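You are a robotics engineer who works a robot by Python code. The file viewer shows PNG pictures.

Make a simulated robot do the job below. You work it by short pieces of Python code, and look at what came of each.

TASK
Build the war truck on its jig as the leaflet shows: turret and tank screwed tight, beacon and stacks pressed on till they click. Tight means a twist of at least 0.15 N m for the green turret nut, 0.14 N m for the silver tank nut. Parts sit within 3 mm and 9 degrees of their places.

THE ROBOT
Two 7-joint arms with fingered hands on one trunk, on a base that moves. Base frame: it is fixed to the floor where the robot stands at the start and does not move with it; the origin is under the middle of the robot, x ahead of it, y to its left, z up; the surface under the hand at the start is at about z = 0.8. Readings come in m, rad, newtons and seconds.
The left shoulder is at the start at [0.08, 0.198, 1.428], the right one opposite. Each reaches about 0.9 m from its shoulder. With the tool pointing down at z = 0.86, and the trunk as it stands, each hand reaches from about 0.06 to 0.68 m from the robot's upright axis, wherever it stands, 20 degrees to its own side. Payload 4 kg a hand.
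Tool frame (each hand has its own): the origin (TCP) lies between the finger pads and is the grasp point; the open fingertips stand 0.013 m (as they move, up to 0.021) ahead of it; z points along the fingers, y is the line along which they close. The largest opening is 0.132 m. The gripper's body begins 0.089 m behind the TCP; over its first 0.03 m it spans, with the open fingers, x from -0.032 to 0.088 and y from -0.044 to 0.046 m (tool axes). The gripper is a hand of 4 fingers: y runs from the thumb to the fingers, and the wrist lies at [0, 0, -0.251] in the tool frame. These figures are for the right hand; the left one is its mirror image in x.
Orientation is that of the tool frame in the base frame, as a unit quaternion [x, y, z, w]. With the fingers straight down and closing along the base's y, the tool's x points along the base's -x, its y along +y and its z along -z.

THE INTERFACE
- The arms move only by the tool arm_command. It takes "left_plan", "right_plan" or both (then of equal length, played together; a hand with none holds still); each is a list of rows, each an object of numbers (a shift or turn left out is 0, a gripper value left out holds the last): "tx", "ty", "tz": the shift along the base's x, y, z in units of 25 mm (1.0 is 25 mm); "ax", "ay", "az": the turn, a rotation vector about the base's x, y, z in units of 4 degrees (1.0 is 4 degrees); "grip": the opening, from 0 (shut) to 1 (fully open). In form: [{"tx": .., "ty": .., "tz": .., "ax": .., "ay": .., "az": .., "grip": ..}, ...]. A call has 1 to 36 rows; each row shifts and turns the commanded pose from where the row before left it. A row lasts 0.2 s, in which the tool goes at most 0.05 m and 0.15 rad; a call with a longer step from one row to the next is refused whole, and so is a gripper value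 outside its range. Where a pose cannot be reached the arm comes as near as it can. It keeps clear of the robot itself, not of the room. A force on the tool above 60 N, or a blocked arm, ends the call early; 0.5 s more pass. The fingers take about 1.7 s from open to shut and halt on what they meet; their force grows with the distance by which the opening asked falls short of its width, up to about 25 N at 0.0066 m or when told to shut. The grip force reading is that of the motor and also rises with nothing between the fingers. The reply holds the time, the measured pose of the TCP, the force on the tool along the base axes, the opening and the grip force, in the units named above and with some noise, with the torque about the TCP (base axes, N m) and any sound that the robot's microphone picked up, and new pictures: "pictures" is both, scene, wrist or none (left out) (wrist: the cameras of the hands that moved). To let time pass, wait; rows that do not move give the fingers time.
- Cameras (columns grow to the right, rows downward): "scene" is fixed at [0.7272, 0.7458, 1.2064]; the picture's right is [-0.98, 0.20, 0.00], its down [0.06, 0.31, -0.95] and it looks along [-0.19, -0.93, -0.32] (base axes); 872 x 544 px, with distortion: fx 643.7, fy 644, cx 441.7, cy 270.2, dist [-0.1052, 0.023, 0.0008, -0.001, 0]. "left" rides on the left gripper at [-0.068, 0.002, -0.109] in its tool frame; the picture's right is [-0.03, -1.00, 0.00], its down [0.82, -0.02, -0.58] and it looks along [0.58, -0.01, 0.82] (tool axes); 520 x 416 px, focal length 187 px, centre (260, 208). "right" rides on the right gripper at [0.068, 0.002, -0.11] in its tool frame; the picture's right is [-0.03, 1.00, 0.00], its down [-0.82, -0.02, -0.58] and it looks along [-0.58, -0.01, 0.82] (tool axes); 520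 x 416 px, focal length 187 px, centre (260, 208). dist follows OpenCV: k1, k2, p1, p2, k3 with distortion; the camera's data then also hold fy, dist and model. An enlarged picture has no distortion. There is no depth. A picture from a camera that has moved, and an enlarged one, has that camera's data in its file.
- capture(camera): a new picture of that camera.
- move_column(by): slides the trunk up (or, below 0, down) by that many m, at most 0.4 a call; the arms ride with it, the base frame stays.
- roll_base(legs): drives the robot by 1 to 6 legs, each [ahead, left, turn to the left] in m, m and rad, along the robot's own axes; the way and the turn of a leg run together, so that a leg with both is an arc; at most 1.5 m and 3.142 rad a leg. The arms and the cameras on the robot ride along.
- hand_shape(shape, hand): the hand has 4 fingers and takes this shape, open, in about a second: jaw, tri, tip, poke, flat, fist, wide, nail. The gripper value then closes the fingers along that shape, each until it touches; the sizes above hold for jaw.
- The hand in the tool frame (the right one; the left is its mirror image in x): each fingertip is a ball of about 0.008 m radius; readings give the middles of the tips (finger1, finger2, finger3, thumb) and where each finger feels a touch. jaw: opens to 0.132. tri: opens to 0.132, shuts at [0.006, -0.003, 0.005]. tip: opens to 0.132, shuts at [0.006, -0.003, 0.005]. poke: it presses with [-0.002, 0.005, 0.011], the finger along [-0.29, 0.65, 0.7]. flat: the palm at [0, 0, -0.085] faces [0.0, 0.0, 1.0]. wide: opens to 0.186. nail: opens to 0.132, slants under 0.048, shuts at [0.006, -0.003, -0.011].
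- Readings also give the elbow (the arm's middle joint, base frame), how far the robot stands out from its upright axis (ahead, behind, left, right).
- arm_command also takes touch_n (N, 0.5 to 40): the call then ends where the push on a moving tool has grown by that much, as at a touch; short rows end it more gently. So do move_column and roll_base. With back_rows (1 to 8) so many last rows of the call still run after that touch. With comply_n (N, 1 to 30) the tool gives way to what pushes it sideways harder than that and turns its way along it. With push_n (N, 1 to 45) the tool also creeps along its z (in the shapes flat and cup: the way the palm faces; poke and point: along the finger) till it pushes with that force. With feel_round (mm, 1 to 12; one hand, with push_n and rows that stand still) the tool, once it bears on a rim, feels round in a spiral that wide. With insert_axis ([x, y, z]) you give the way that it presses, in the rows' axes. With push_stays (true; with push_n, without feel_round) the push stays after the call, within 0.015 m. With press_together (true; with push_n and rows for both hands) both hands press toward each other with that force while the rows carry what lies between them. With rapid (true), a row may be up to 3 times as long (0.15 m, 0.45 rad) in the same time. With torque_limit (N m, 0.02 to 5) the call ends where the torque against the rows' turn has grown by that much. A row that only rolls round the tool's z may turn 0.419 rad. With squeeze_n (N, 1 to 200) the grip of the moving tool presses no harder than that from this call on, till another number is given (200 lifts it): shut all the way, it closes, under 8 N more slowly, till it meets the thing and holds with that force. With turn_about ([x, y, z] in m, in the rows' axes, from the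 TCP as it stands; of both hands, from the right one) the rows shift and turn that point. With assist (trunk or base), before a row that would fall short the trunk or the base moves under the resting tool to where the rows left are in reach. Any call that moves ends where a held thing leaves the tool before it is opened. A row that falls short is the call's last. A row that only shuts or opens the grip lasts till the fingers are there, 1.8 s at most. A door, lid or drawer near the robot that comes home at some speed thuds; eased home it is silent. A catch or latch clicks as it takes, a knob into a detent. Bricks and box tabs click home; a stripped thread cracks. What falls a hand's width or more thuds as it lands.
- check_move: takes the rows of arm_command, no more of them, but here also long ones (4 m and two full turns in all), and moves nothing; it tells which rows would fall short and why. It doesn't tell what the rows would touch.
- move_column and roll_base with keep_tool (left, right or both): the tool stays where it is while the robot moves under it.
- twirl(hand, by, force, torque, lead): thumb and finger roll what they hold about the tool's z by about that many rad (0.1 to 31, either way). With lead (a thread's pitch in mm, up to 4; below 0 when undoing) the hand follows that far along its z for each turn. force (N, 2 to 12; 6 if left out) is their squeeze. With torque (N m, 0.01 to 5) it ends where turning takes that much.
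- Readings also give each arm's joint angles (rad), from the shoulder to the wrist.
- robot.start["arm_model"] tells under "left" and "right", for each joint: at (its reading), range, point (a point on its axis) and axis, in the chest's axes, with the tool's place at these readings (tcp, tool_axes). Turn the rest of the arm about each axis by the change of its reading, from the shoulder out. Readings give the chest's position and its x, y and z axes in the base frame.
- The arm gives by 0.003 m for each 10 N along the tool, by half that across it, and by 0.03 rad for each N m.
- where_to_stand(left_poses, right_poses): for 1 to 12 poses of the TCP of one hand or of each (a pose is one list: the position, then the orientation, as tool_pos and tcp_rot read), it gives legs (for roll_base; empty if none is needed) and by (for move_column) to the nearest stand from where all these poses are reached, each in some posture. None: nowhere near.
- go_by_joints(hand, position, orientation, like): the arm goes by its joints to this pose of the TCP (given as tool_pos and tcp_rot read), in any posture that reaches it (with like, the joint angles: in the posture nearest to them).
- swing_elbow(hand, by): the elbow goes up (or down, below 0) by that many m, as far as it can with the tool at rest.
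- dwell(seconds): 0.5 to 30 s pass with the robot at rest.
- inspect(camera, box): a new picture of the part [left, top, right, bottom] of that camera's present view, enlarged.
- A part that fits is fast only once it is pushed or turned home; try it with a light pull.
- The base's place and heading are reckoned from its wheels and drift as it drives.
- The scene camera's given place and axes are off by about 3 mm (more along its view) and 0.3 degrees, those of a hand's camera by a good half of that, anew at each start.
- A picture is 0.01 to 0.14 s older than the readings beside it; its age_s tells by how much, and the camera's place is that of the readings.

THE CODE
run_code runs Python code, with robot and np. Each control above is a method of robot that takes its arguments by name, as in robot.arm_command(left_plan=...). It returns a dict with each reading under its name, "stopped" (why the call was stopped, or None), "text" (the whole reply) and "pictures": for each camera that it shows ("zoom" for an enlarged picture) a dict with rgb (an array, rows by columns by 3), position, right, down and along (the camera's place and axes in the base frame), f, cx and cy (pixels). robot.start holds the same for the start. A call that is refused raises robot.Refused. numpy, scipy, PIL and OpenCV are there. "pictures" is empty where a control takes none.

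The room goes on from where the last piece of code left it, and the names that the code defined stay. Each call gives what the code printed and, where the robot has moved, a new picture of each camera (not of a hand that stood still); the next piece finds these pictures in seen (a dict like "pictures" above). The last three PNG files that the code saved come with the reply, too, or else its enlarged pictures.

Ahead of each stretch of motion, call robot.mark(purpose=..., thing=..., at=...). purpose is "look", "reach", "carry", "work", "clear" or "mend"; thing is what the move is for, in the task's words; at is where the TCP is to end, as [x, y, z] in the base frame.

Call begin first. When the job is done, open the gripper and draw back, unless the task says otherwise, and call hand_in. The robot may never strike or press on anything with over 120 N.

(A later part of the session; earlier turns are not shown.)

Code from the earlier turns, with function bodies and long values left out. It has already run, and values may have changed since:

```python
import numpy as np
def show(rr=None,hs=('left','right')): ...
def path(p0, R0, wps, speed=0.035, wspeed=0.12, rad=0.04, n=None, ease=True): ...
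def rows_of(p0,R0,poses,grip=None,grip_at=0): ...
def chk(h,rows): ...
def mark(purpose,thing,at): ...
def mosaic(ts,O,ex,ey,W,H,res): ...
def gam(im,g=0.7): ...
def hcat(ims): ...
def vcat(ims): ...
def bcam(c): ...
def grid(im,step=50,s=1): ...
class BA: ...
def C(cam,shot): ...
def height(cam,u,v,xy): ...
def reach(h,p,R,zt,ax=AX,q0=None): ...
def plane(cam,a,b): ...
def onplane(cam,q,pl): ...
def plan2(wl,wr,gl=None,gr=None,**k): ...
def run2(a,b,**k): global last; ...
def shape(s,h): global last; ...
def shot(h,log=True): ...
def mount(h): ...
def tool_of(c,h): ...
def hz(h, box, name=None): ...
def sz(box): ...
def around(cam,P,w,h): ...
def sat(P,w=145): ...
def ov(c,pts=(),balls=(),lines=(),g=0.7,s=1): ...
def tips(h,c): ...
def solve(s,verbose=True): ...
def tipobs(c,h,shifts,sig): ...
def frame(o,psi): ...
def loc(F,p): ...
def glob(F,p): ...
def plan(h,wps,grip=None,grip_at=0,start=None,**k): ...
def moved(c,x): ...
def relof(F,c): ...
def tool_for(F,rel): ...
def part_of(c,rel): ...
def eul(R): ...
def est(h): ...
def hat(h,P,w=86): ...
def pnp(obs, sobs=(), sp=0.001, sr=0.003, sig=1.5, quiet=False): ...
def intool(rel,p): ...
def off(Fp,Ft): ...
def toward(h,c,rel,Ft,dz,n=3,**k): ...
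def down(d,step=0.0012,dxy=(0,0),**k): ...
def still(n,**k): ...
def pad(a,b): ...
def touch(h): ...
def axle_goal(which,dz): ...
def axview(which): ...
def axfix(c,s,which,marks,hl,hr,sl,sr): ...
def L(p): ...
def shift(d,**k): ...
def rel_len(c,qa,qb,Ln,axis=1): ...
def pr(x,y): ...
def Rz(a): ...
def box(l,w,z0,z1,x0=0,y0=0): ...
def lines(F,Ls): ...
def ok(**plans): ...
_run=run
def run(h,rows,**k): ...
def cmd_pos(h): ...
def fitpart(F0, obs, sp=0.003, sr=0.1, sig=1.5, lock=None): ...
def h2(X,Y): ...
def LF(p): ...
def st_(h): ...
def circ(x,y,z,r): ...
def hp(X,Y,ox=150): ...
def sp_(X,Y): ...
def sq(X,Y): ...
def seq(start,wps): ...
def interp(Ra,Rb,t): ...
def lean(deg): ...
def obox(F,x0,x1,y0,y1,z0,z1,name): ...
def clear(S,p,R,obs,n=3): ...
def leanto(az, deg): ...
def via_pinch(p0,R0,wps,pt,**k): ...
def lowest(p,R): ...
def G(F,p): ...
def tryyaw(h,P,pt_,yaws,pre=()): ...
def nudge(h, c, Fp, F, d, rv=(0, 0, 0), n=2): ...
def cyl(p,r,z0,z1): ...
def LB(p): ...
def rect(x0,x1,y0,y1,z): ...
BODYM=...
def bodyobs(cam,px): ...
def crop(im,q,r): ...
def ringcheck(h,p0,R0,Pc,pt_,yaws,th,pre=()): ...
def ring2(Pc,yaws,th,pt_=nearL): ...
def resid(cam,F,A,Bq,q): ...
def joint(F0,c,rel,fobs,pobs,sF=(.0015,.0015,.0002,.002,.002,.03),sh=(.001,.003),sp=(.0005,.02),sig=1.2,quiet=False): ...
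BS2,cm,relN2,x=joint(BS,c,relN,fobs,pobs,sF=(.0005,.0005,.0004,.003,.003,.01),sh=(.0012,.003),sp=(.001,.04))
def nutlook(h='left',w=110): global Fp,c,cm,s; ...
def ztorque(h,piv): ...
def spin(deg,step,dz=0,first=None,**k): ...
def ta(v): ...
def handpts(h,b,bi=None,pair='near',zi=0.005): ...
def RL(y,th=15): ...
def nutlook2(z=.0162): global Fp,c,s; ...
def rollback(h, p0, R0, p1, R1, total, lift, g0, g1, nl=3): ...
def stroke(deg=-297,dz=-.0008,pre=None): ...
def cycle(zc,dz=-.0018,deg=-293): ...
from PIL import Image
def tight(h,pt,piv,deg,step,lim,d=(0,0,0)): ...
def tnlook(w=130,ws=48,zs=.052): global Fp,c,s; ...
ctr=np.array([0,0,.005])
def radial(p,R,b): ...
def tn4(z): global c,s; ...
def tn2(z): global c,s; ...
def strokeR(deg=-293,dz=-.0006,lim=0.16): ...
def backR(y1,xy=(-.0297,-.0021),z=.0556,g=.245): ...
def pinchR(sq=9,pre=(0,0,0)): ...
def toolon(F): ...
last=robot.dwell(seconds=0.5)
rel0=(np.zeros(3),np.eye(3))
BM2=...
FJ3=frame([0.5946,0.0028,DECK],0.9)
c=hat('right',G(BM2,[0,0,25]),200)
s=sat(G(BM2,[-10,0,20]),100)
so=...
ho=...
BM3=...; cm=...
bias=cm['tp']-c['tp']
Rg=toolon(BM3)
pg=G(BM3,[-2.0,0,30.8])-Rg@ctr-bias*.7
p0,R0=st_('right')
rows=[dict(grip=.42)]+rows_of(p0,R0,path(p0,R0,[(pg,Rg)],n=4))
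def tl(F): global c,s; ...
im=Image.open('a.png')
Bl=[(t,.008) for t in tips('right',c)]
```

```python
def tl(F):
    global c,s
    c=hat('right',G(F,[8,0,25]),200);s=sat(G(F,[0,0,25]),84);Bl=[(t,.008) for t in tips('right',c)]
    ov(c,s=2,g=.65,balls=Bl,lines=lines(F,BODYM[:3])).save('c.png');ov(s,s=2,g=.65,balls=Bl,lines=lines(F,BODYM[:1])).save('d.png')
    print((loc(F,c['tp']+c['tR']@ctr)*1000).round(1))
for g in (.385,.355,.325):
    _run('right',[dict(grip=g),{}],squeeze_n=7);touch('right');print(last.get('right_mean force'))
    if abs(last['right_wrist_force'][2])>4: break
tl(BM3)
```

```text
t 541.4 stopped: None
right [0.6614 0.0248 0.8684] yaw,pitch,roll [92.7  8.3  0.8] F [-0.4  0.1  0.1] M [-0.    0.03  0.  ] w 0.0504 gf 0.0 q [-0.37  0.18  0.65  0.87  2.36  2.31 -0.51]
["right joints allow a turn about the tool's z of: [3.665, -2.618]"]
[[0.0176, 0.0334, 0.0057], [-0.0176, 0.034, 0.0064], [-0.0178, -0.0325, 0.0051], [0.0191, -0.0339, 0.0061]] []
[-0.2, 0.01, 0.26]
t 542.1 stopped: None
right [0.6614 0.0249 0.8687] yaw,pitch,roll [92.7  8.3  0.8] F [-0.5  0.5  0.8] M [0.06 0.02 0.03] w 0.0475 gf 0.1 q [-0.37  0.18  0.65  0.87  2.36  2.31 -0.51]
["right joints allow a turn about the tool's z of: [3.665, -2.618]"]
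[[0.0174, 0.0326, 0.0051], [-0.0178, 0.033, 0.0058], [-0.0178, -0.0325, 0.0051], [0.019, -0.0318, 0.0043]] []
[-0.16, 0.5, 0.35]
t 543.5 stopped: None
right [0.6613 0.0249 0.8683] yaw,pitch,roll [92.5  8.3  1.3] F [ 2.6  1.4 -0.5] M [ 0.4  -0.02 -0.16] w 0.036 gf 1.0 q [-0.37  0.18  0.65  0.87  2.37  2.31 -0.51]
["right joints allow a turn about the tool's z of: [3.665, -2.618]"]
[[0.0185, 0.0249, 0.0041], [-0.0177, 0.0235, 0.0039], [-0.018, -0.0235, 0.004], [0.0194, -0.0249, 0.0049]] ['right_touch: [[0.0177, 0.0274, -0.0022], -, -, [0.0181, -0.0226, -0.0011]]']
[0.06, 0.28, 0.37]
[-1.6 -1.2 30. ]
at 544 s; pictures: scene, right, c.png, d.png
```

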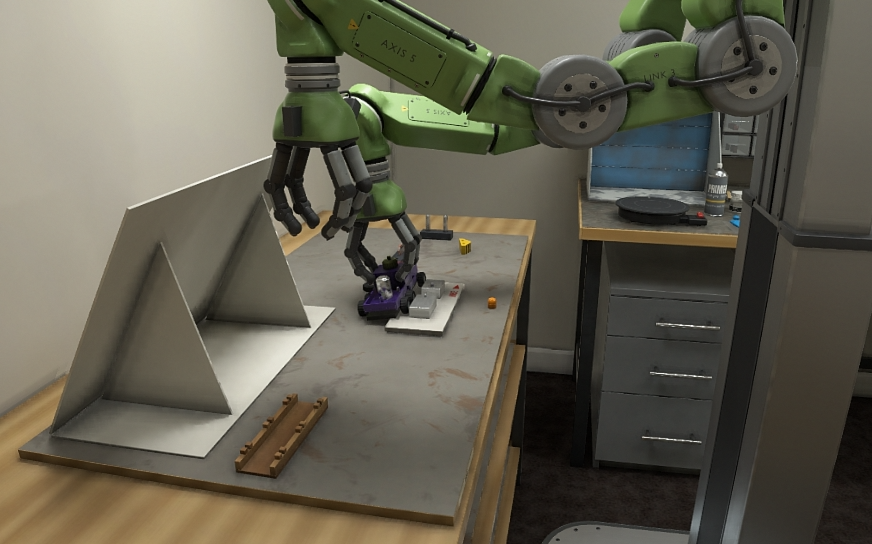

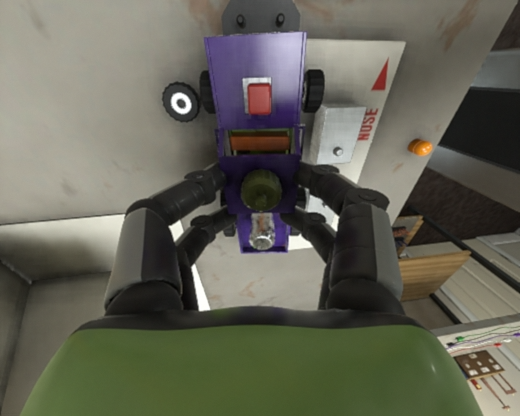

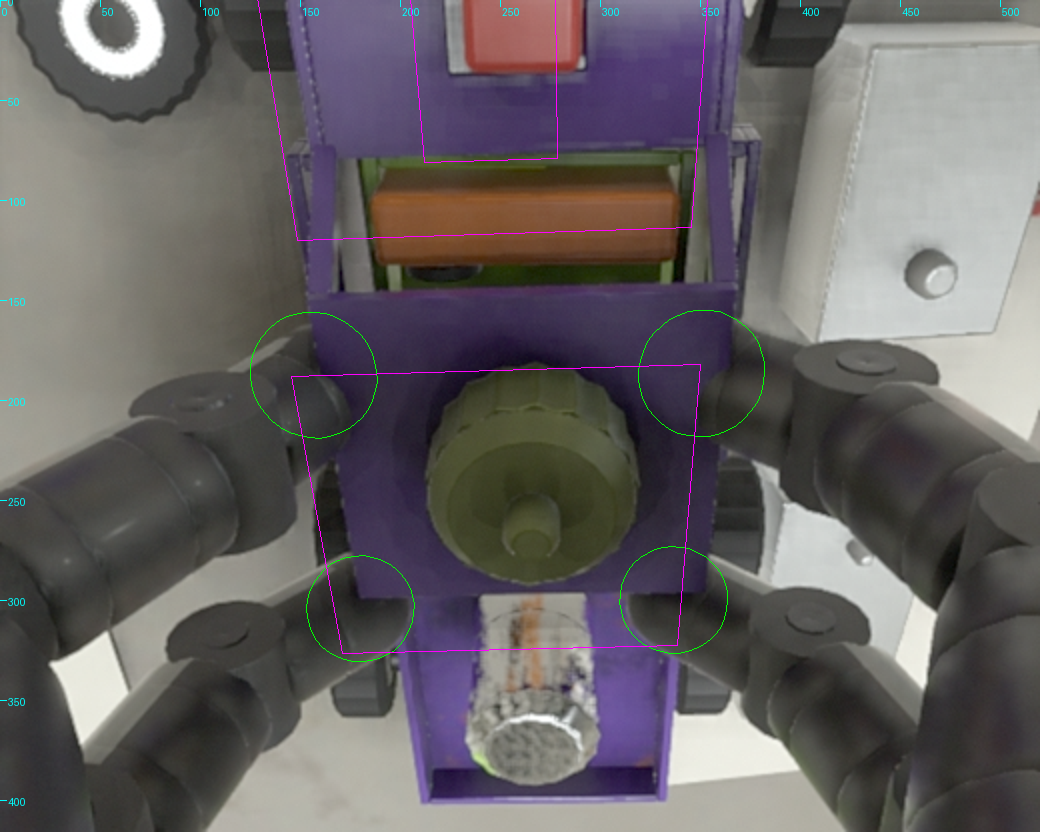

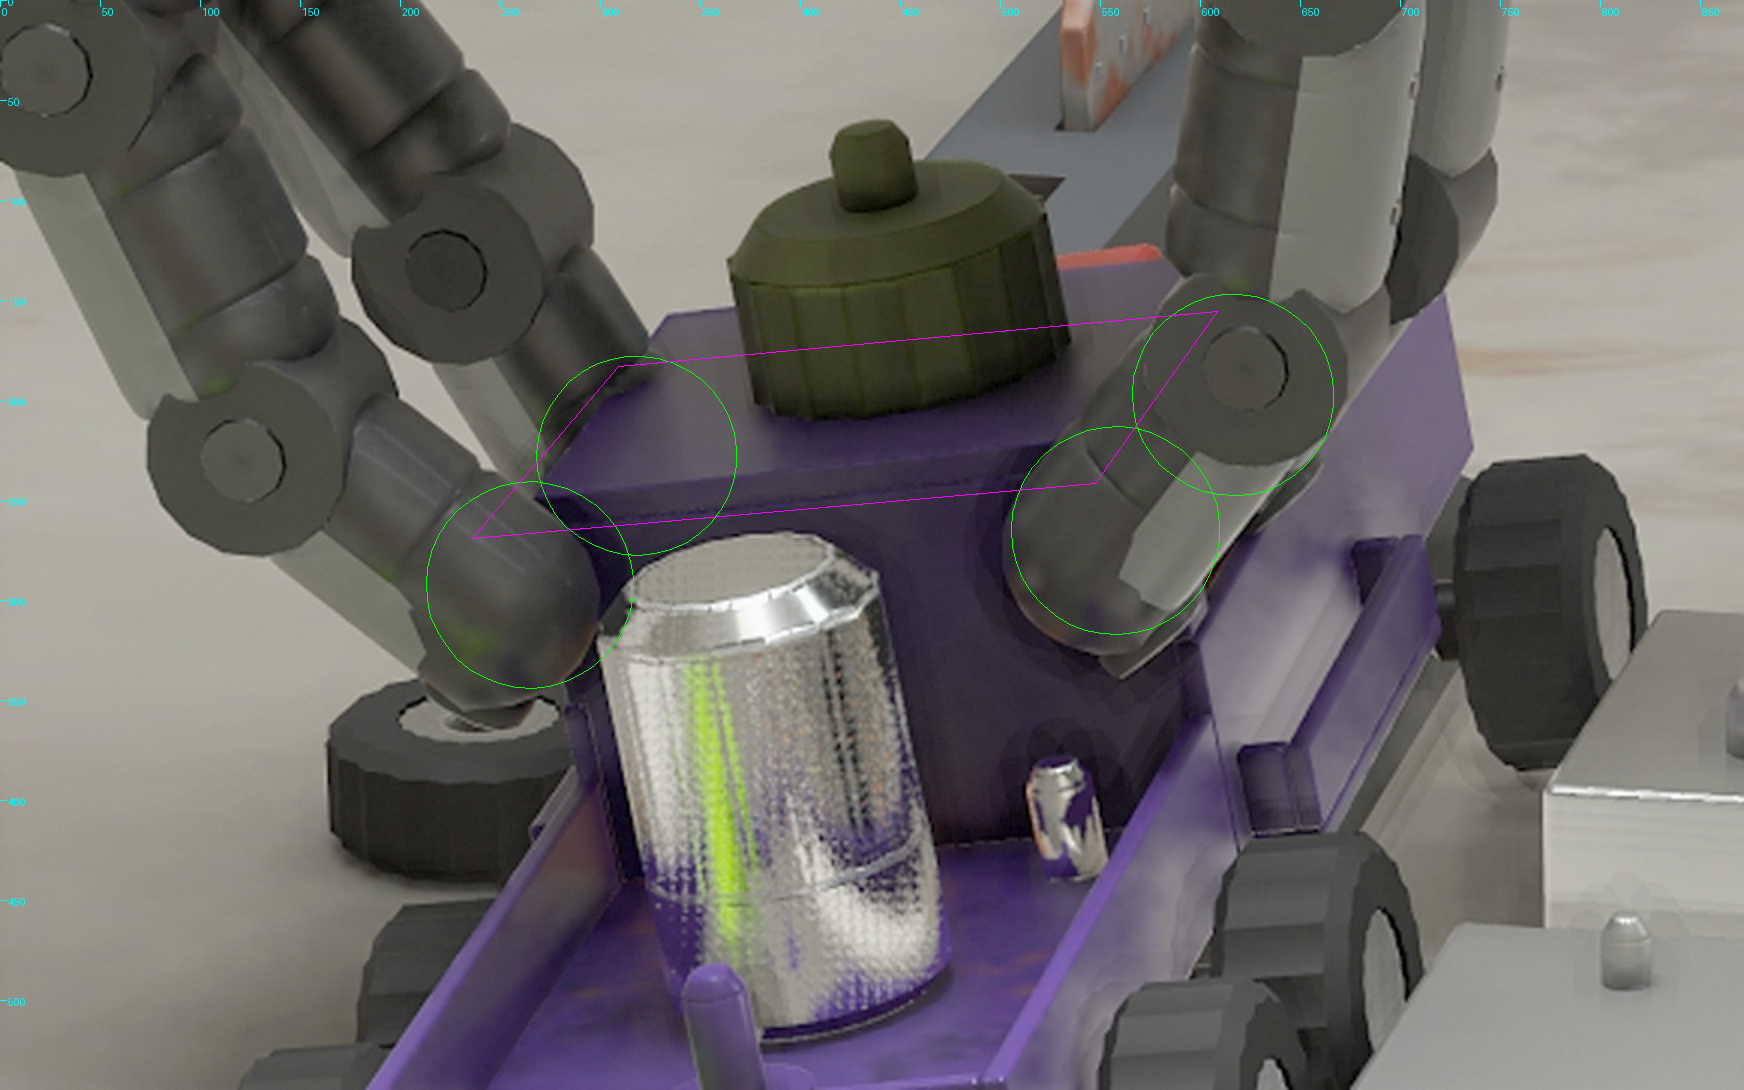

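```python
last=robot.dwell(seconds=0.5);show(hs=('right',));touch('right');print(last['right_mean force'])
tl(BM3)
```

```text
t 546.1 stopped: None
right [0.6624 0.025  0.8691] yaw,pitch,roll [92.4  8.1  0.7] F [1.4 0.  0.7] M [ 0.43  0.02 -0.13] w 0.0418 gf 0.9 q [-0.37  0.19  0.65  0.87  2.36  2.31 -0.5 ]
[[0.0181, 0.0282, 0.0053], [-0.0185, 0.028, 0.0051], [-0.0178, -0.0276, 0.0055], [0.0192, -0.029, 0.0055]] []
[0.53, -0.14, 0.26]
[-1.3  0.1 30.5]
at 547 s; pictures: scene, right, c.png, d.png
```

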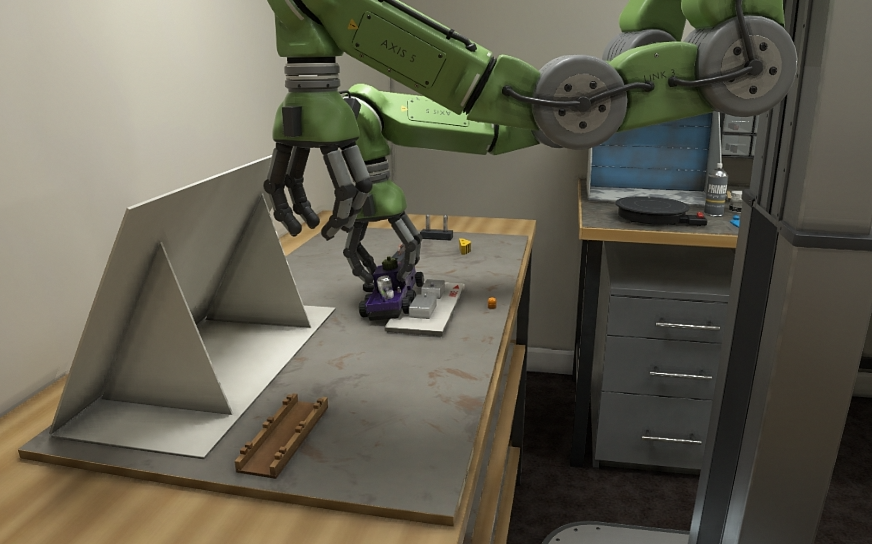

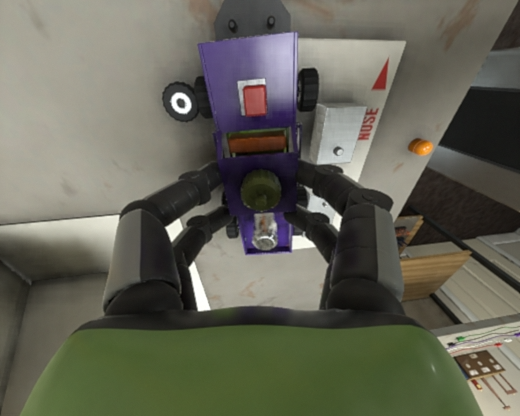

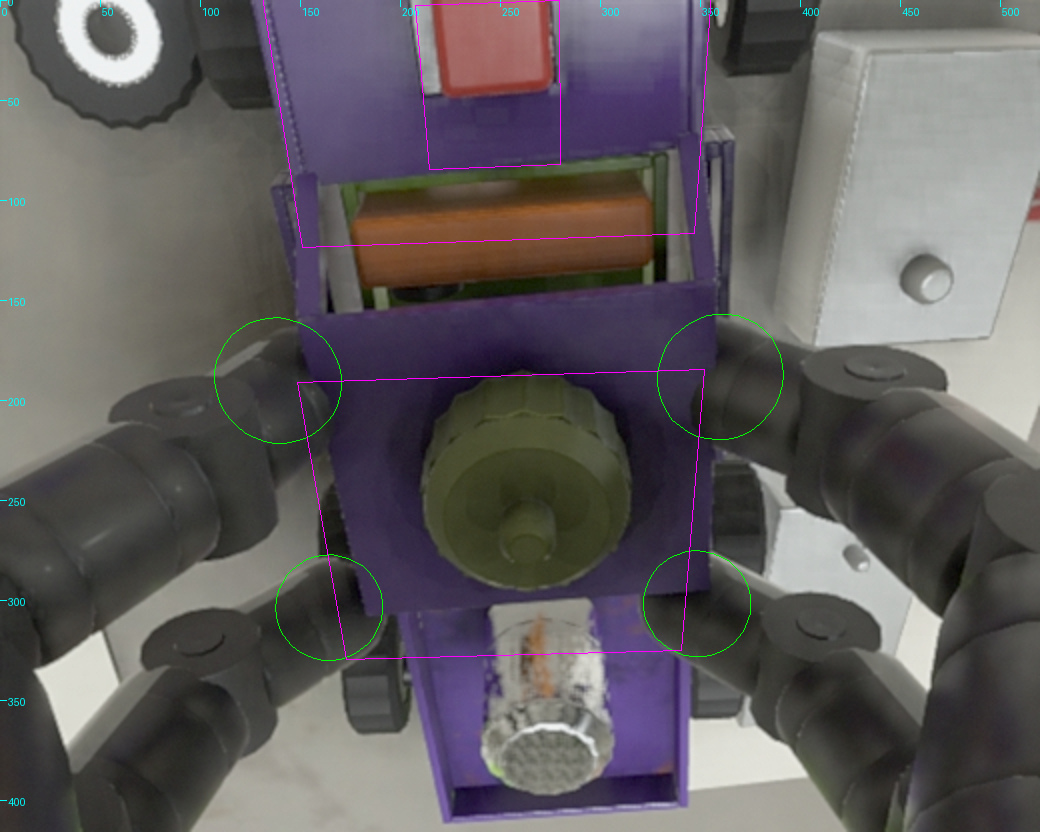

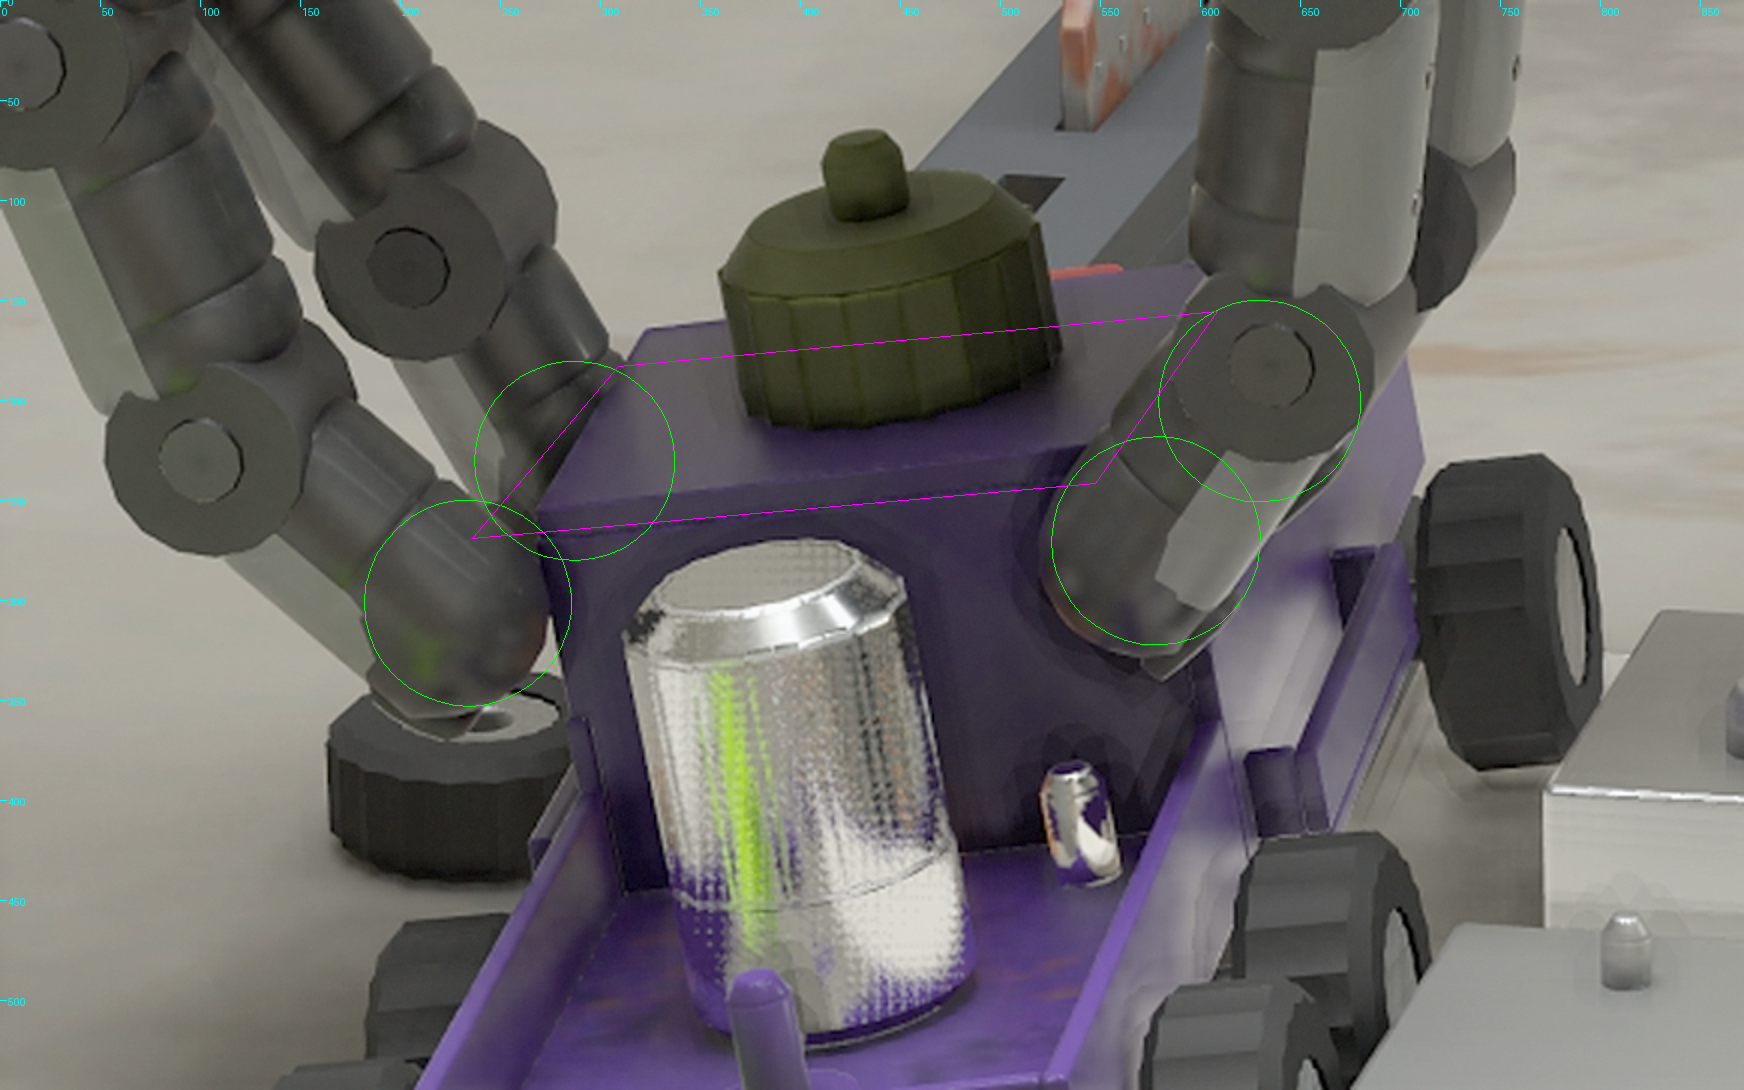

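```python
_run('right',[dict(grip=.36),dict(grip=.41),dict(grip=.48),{},{}]);touch('right');print(last['right_mean force'])
c=hat('right',G(BM3,[15,0,25]),230);s=sat(G(BM3,[-10,0,20]),110);Bl=[(t,.008) for t in tips('right',c)]
ov(c,s=3,g=.65,balls=Bl).save('c.png');ov(s,s=2,g=.65,balls=Bl).save('d.png')
```

```text
t 549.0 stopped: None
right [0.662  0.0249 0.8689] yaw,pitch,roll [92.5  8.3  0.5] F [ 0.3 -0.1 -0.8] M [-0.01 -0.    0.05] w 0.0625 gf 0.0 q [-0.38  0.19  0.65  0.86  2.35  2.31 -0.5 ]
["right joints allow a turn about the tool's z of: [3.665, -2.618]"]
[[0.0176, 0.0396, 0.0049], [-0.0181, 0.0385, 0.0051], [-0.0178, -0.0395, 0.0051], [0.0186, -0.0398, 0.0052]] []
[0.27, -0.08, -0.17]
at 549 s; pictures: scene, right, c.png, d.png
```

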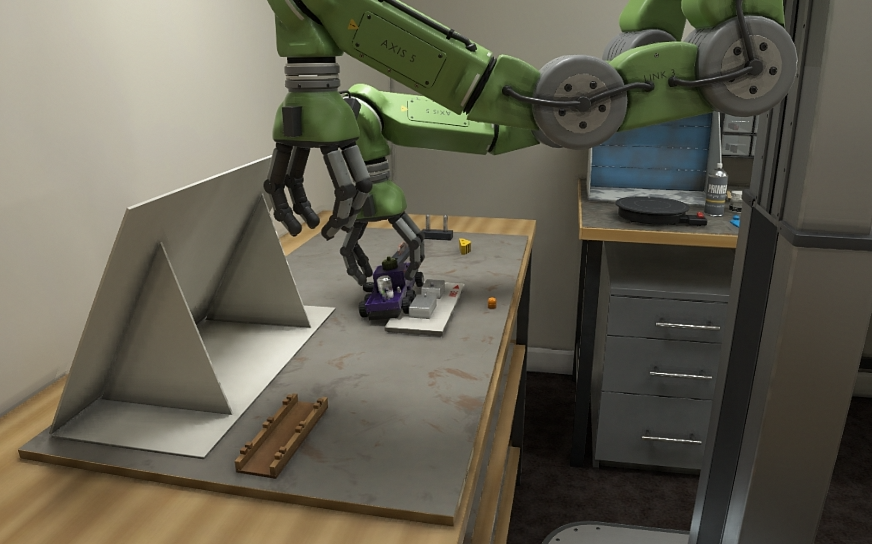

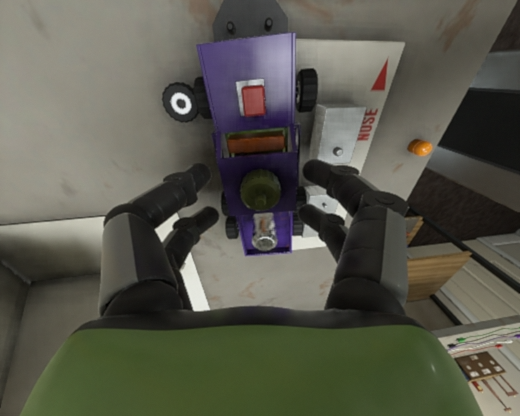

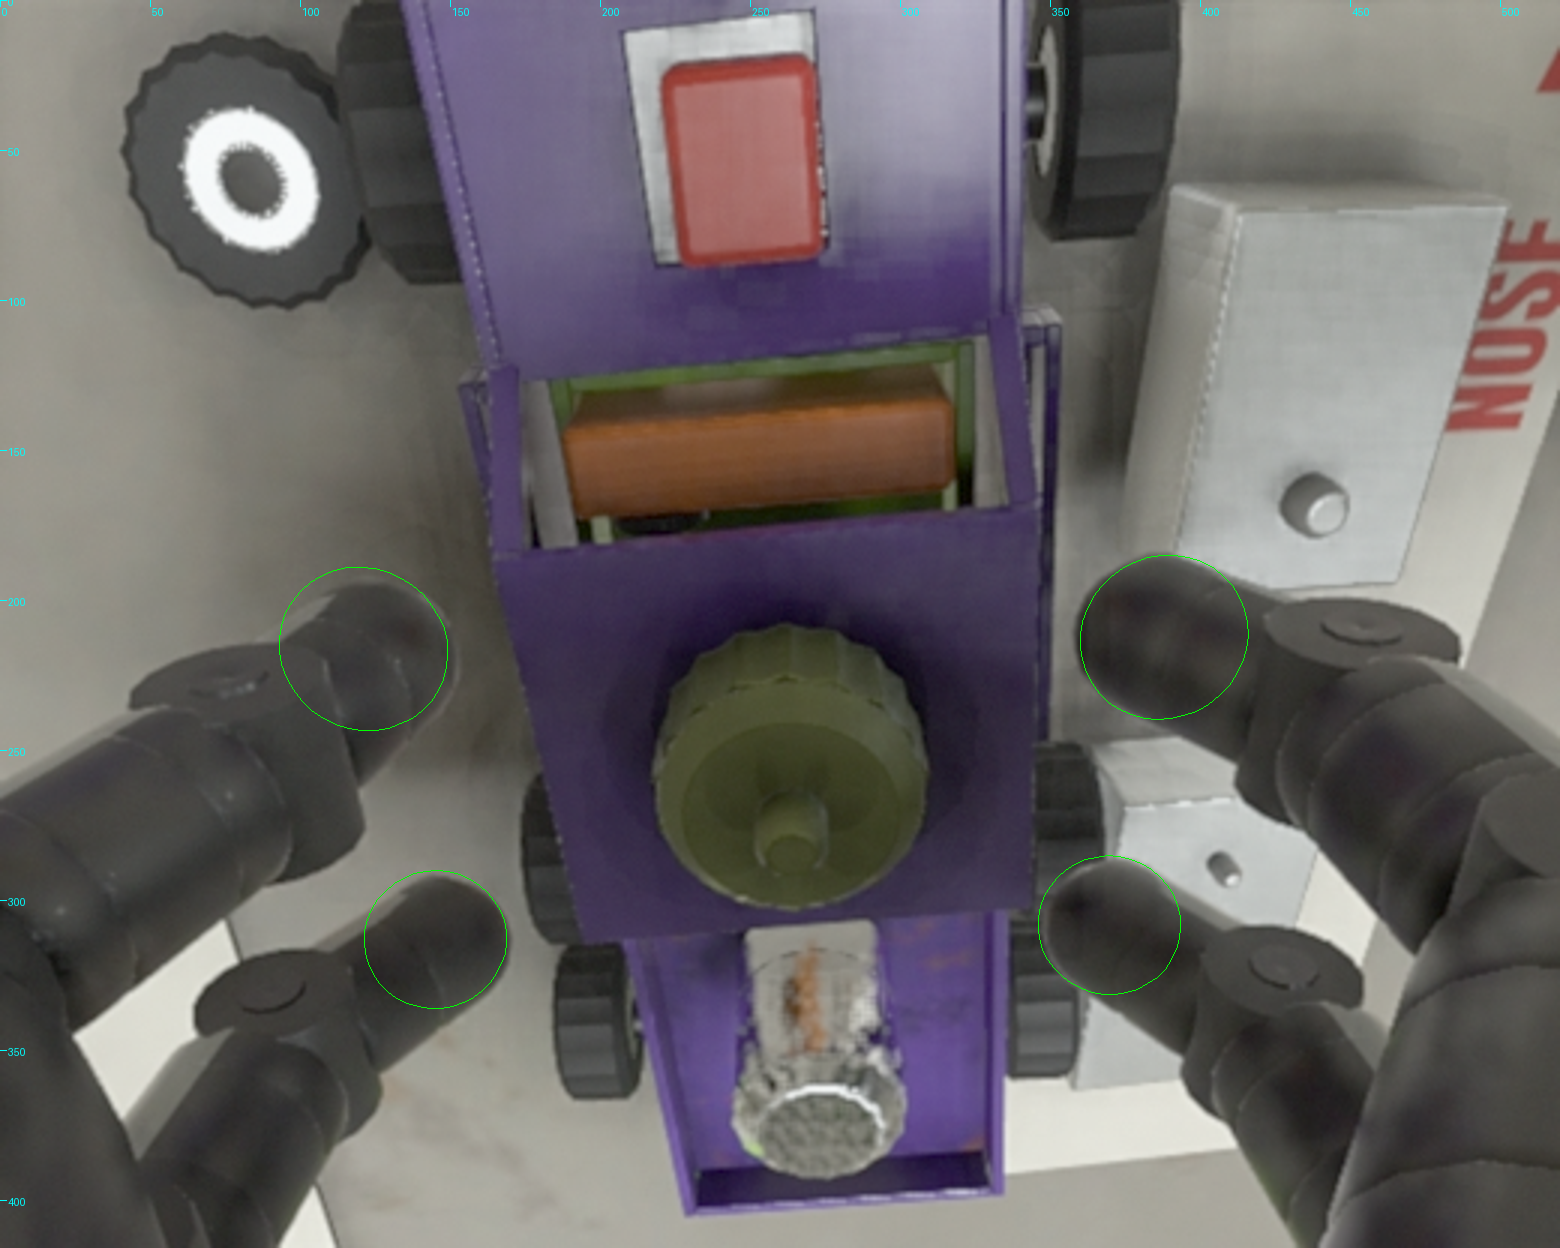

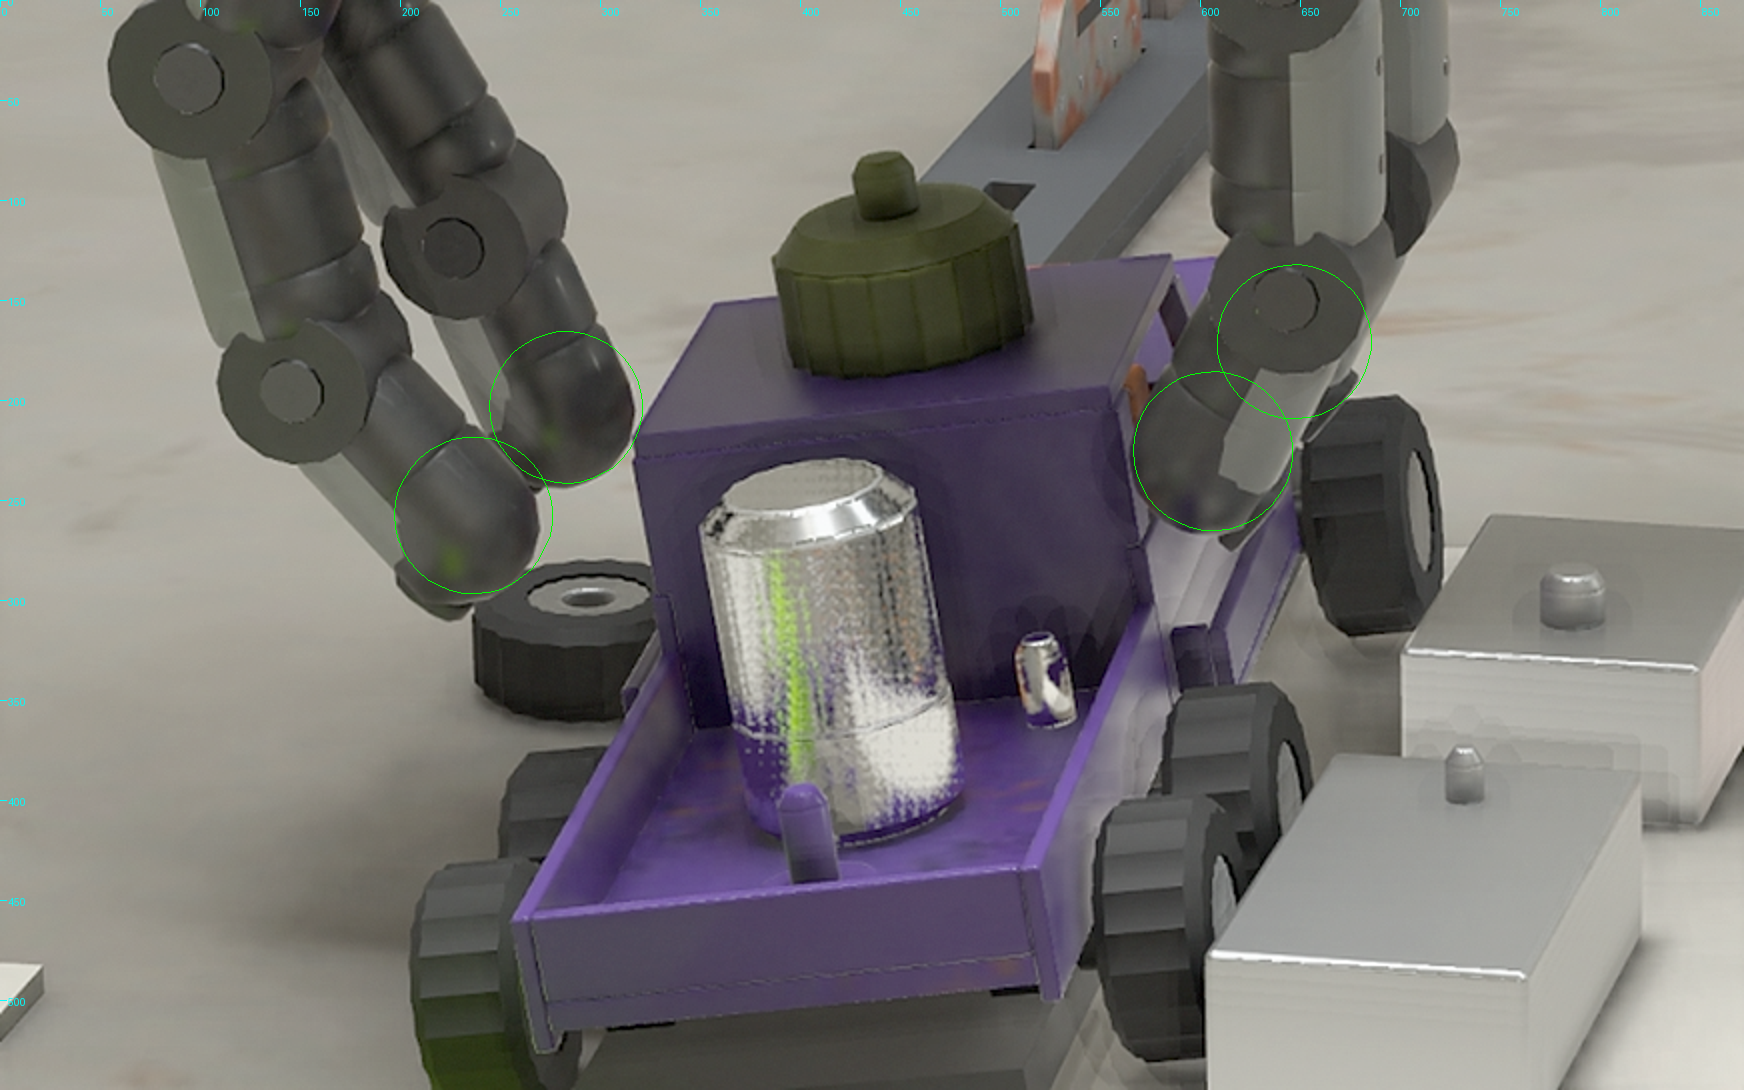

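```python
so=[((-23.8,24.9,36.6),(636,437)),((-23.8,-24.9,36.6),(1108,386)),((20.8,24.9,36.6),(715,304)),((20.8,-24.9,36.6),(1170,255)),((-100,25.5,12.5),(514,917)),((-100,-25.5,12.5),(1038,866)),((-100,25.5,0),(538,1052)),((-100,-25.5,0),(1060,998))]
ho=[((20.8,24.9,36.6),(496,562)),((20.8,-24.9,36.6),(1039,514)),((-23.8,24.9,36.6),(582,944)),((-23.8,-24.9,36.6),(1036,908)),((58.8,8.2,19.3),(623,32)),((58.8,-8.2,19.3),(815,9)),((41,8.2,19.3),(655,266)),((-100,25.5,12.5),(686,1216)),((-100,-25.5,12.5),(1004,1193))]
BM4,cm,_,x=joint(BM3,c,rel0,[(s,A,None,np.array(q)/2) for A,q in so]+[('h',A,None,np.array(q)/3) for A,q in ho],[],sF=(.02,.02,.002,.02,.02,.2))
off(BM4,BS2);print('tool in truck',(loc(BM4,cm['tp']+cm['tR']@ctr)*1000).round(1),(loc(BM4,c['tp']+c['tR']@ctr)*1000).round(1));bias=cm['tp']-c['tp'];print(bias*1000)
Rg=toolon(BM4);pg=G(BM4,[4.5,0,15.2])-Rg@ctr-bias*[.8,.8,.4]
p0,R0=st_('right');mark('mend','war truck',pg)
ps=path(p0,R0,[(pg+BM4[1][:,2]*.009,Rg),(pg,Rg)],n=6,rad=.005)
JB=[obox(FJ3,-.014,.043,-.0175,.0175,-.03,-.0045,'blockF'),obox(FJ3,-.105,-.04,-.0175,.0175,-.03,-.0045,'blockR')]
WH=[obox(BM4,x0,x0+.03,y0,y0+.012,-.02,.0128,'wheel') for x0 in(.035,-.055) for y0 in(.028,-.043)]
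print([clear(handpts('right',.0395),p,R,JB+WH,1)[0][:2] for p,R in ps])
run('right',rows_of(p0,R0,ps)+[{},{}],touch_n=3);touch('right');tl(BM4)
```

```text
res [-1.9 -0.1  1.4 -0.6 -0.7  0.5  2.  -0.4  0.5  4.5 -0.2  3.3  0.  -2.2 -0.6 -1.5 -1.1  0.   1.  -1.3  0.9 -0.2 -1.1  0.1 -0.5  0.3  0.4  0.5 -0.2
 -0.5  0.6  0.5 -0.2  1.1] 
x [ -0.9 -10.    0.   -2.4  -0.8  65.9   1.2  -0.2   0.9   1.9   0.1   0.7   0.    0.    0.    0.    0.    0. ]
part vs place: mm [ 21.28  58.74 -20.03] deg [-8.05  0.39  5.2 ]
tool in truck [-10.2   2.7  31.6] [-10.5   1.6  30.6]
[ 1.2228 -0.2447  0.8562]
[(np.float64(7.0), 'wheel'), (np.float64(5.6), 'wheel'), (np.float64(3.9), 'wheel'), (np.float64(5.8), 'wheel'), (np.float64(3.9), 'wheel'), (np.float64(3.4), 'wheel')]
t 551.1 stopped: None
right [0.6583 0.0093 0.8536] yaw,pitch,roll [96.9  8.1 -0. ] F [0.6 1.2 0.4] M [-0.04  0.    0.01] w 0.0625 gf 0.1 q [-0.35  0.16  0.65  0.87  2.37  2.28 -0.58]
["right joints allow a turn about the tool's z of: [3.665, -2.618]"]
[[0.0176, 0.0396, 0.0049], [-0.0181, 0.0385, 0.0051], [-0.0178, -0.0395, 0.0051], [0.0186, -0.0398, 0.0052]] []
[ 4.2 -1.3 15.6]
at 551 s; pictures: scene, right, c.png, d.png
```

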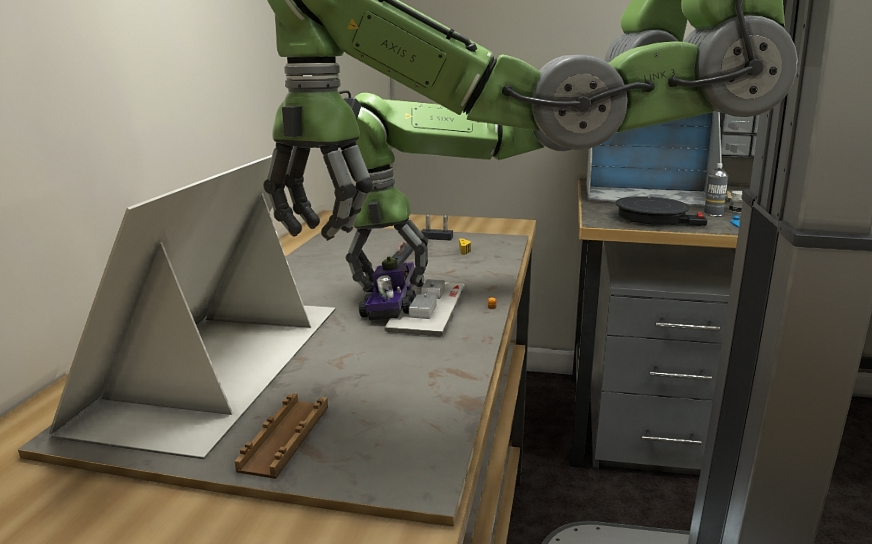

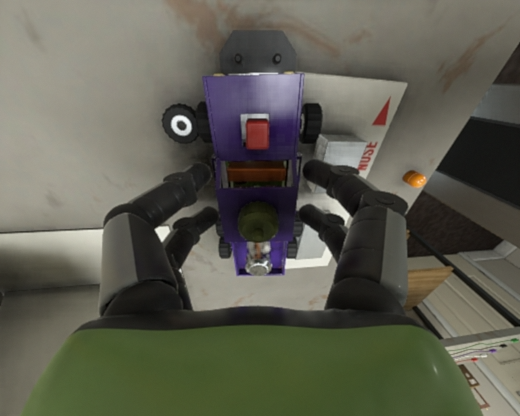

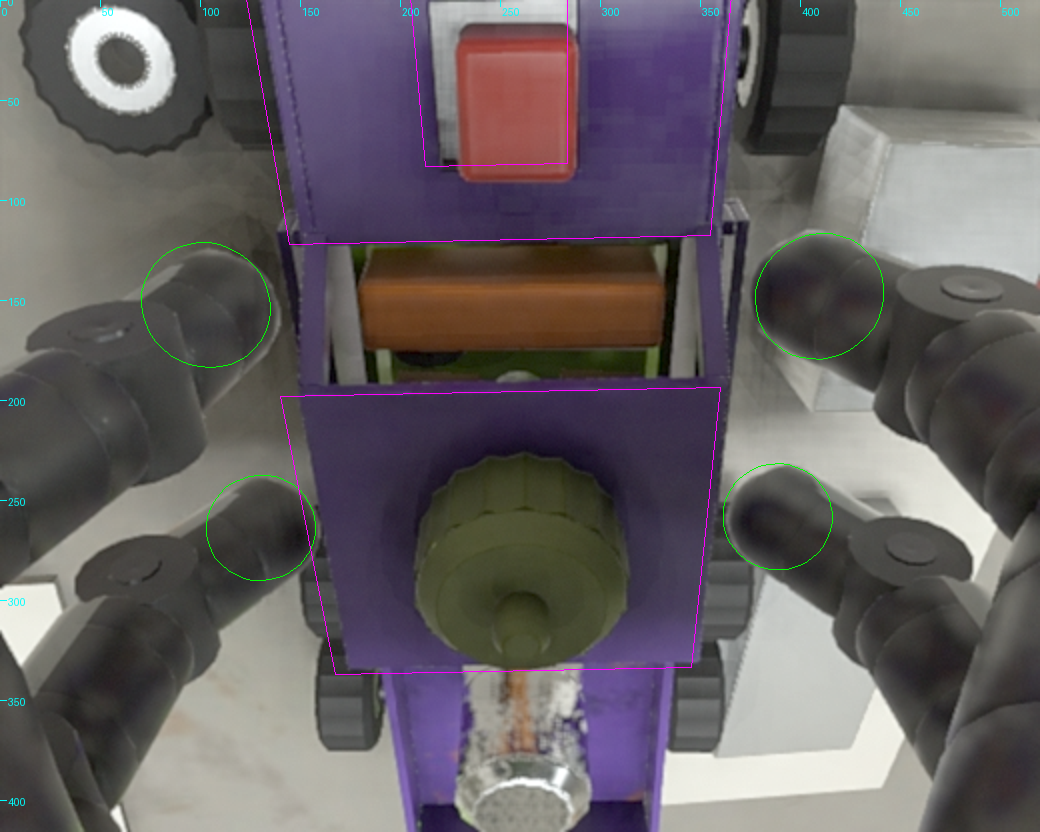

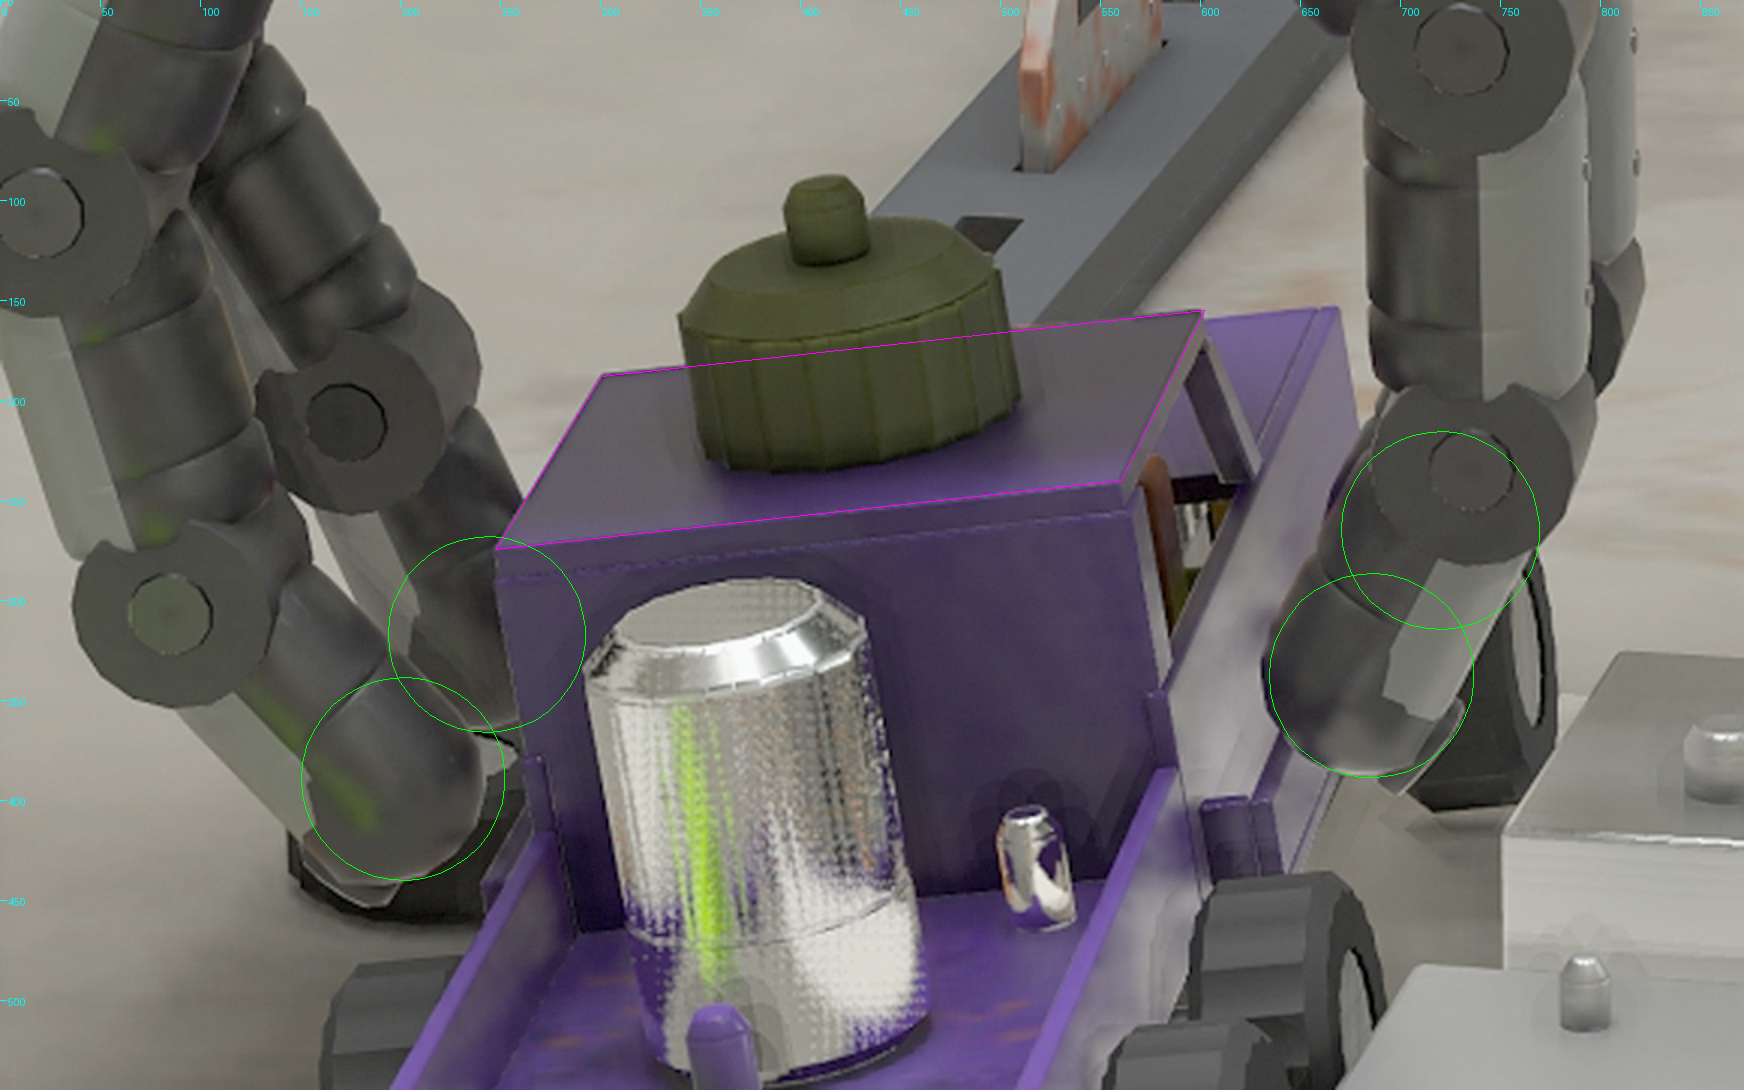

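```python
for g in (.40,.35):
    _run('right',[dict(grip=g),{}],squeeze_n=6);touch('right');print(last.get('right_mean force'))
    if abs(last['right_wrist_force'][2])>4: break
tl(BM4)
```

```text
t 552.1 stopped: None
right [0.6583 0.0092 0.8537] yaw,pitch,roll [96.9  8.1 -0. ] F [ 0.8 -0.   0.1] M [ 0.01  0.03 -0.02] w 0.053 gf 0.0 q [-0.35  0.16  0.65  0.87  2.37  2.28 -0.58]
["right joints allow a turn about the tool's z of: [3.665, -2.618]"]
[[0.0184, 0.0344, 0.0051], [-0.0183, 0.0331, 0.0055], [-0.0179, -0.0339, 0.0049], [0.018, -0.0341, 0.0054]] []
[0.06, 0.13, 0.23]
t 553.5 stopped: None
right [0.6614 0.0107 0.8624] yaw,pitch,roll [96.7  7.6 -0.1] F [ 1.2 -1.7 23.9] M [ 0.3   0.12 -0.03] w 0.0461 gf 1.6 q [-0.35  0.16  0.66  0.87  2.36  2.29 -0.59]
["right joints allow a turn about the tool's z of: [3.665, -2.618]"]
[[0.0181, 0.0319, 0.005], [-0.0183, 0.028, 0.0042], [-0.0183, -0.0269, 0.0041], [0.0181, -0.03, 0.005]] ['right_touch: [-, [-0.0178, 0.0276, 0.0107], [-0.0182, -0.026, 0.0086], -]']
[0.03, -0.63, 6.73]
[ 3.1  0.9 22.9]
at 554 s; pictures: scene, right, c.png, d.png
```

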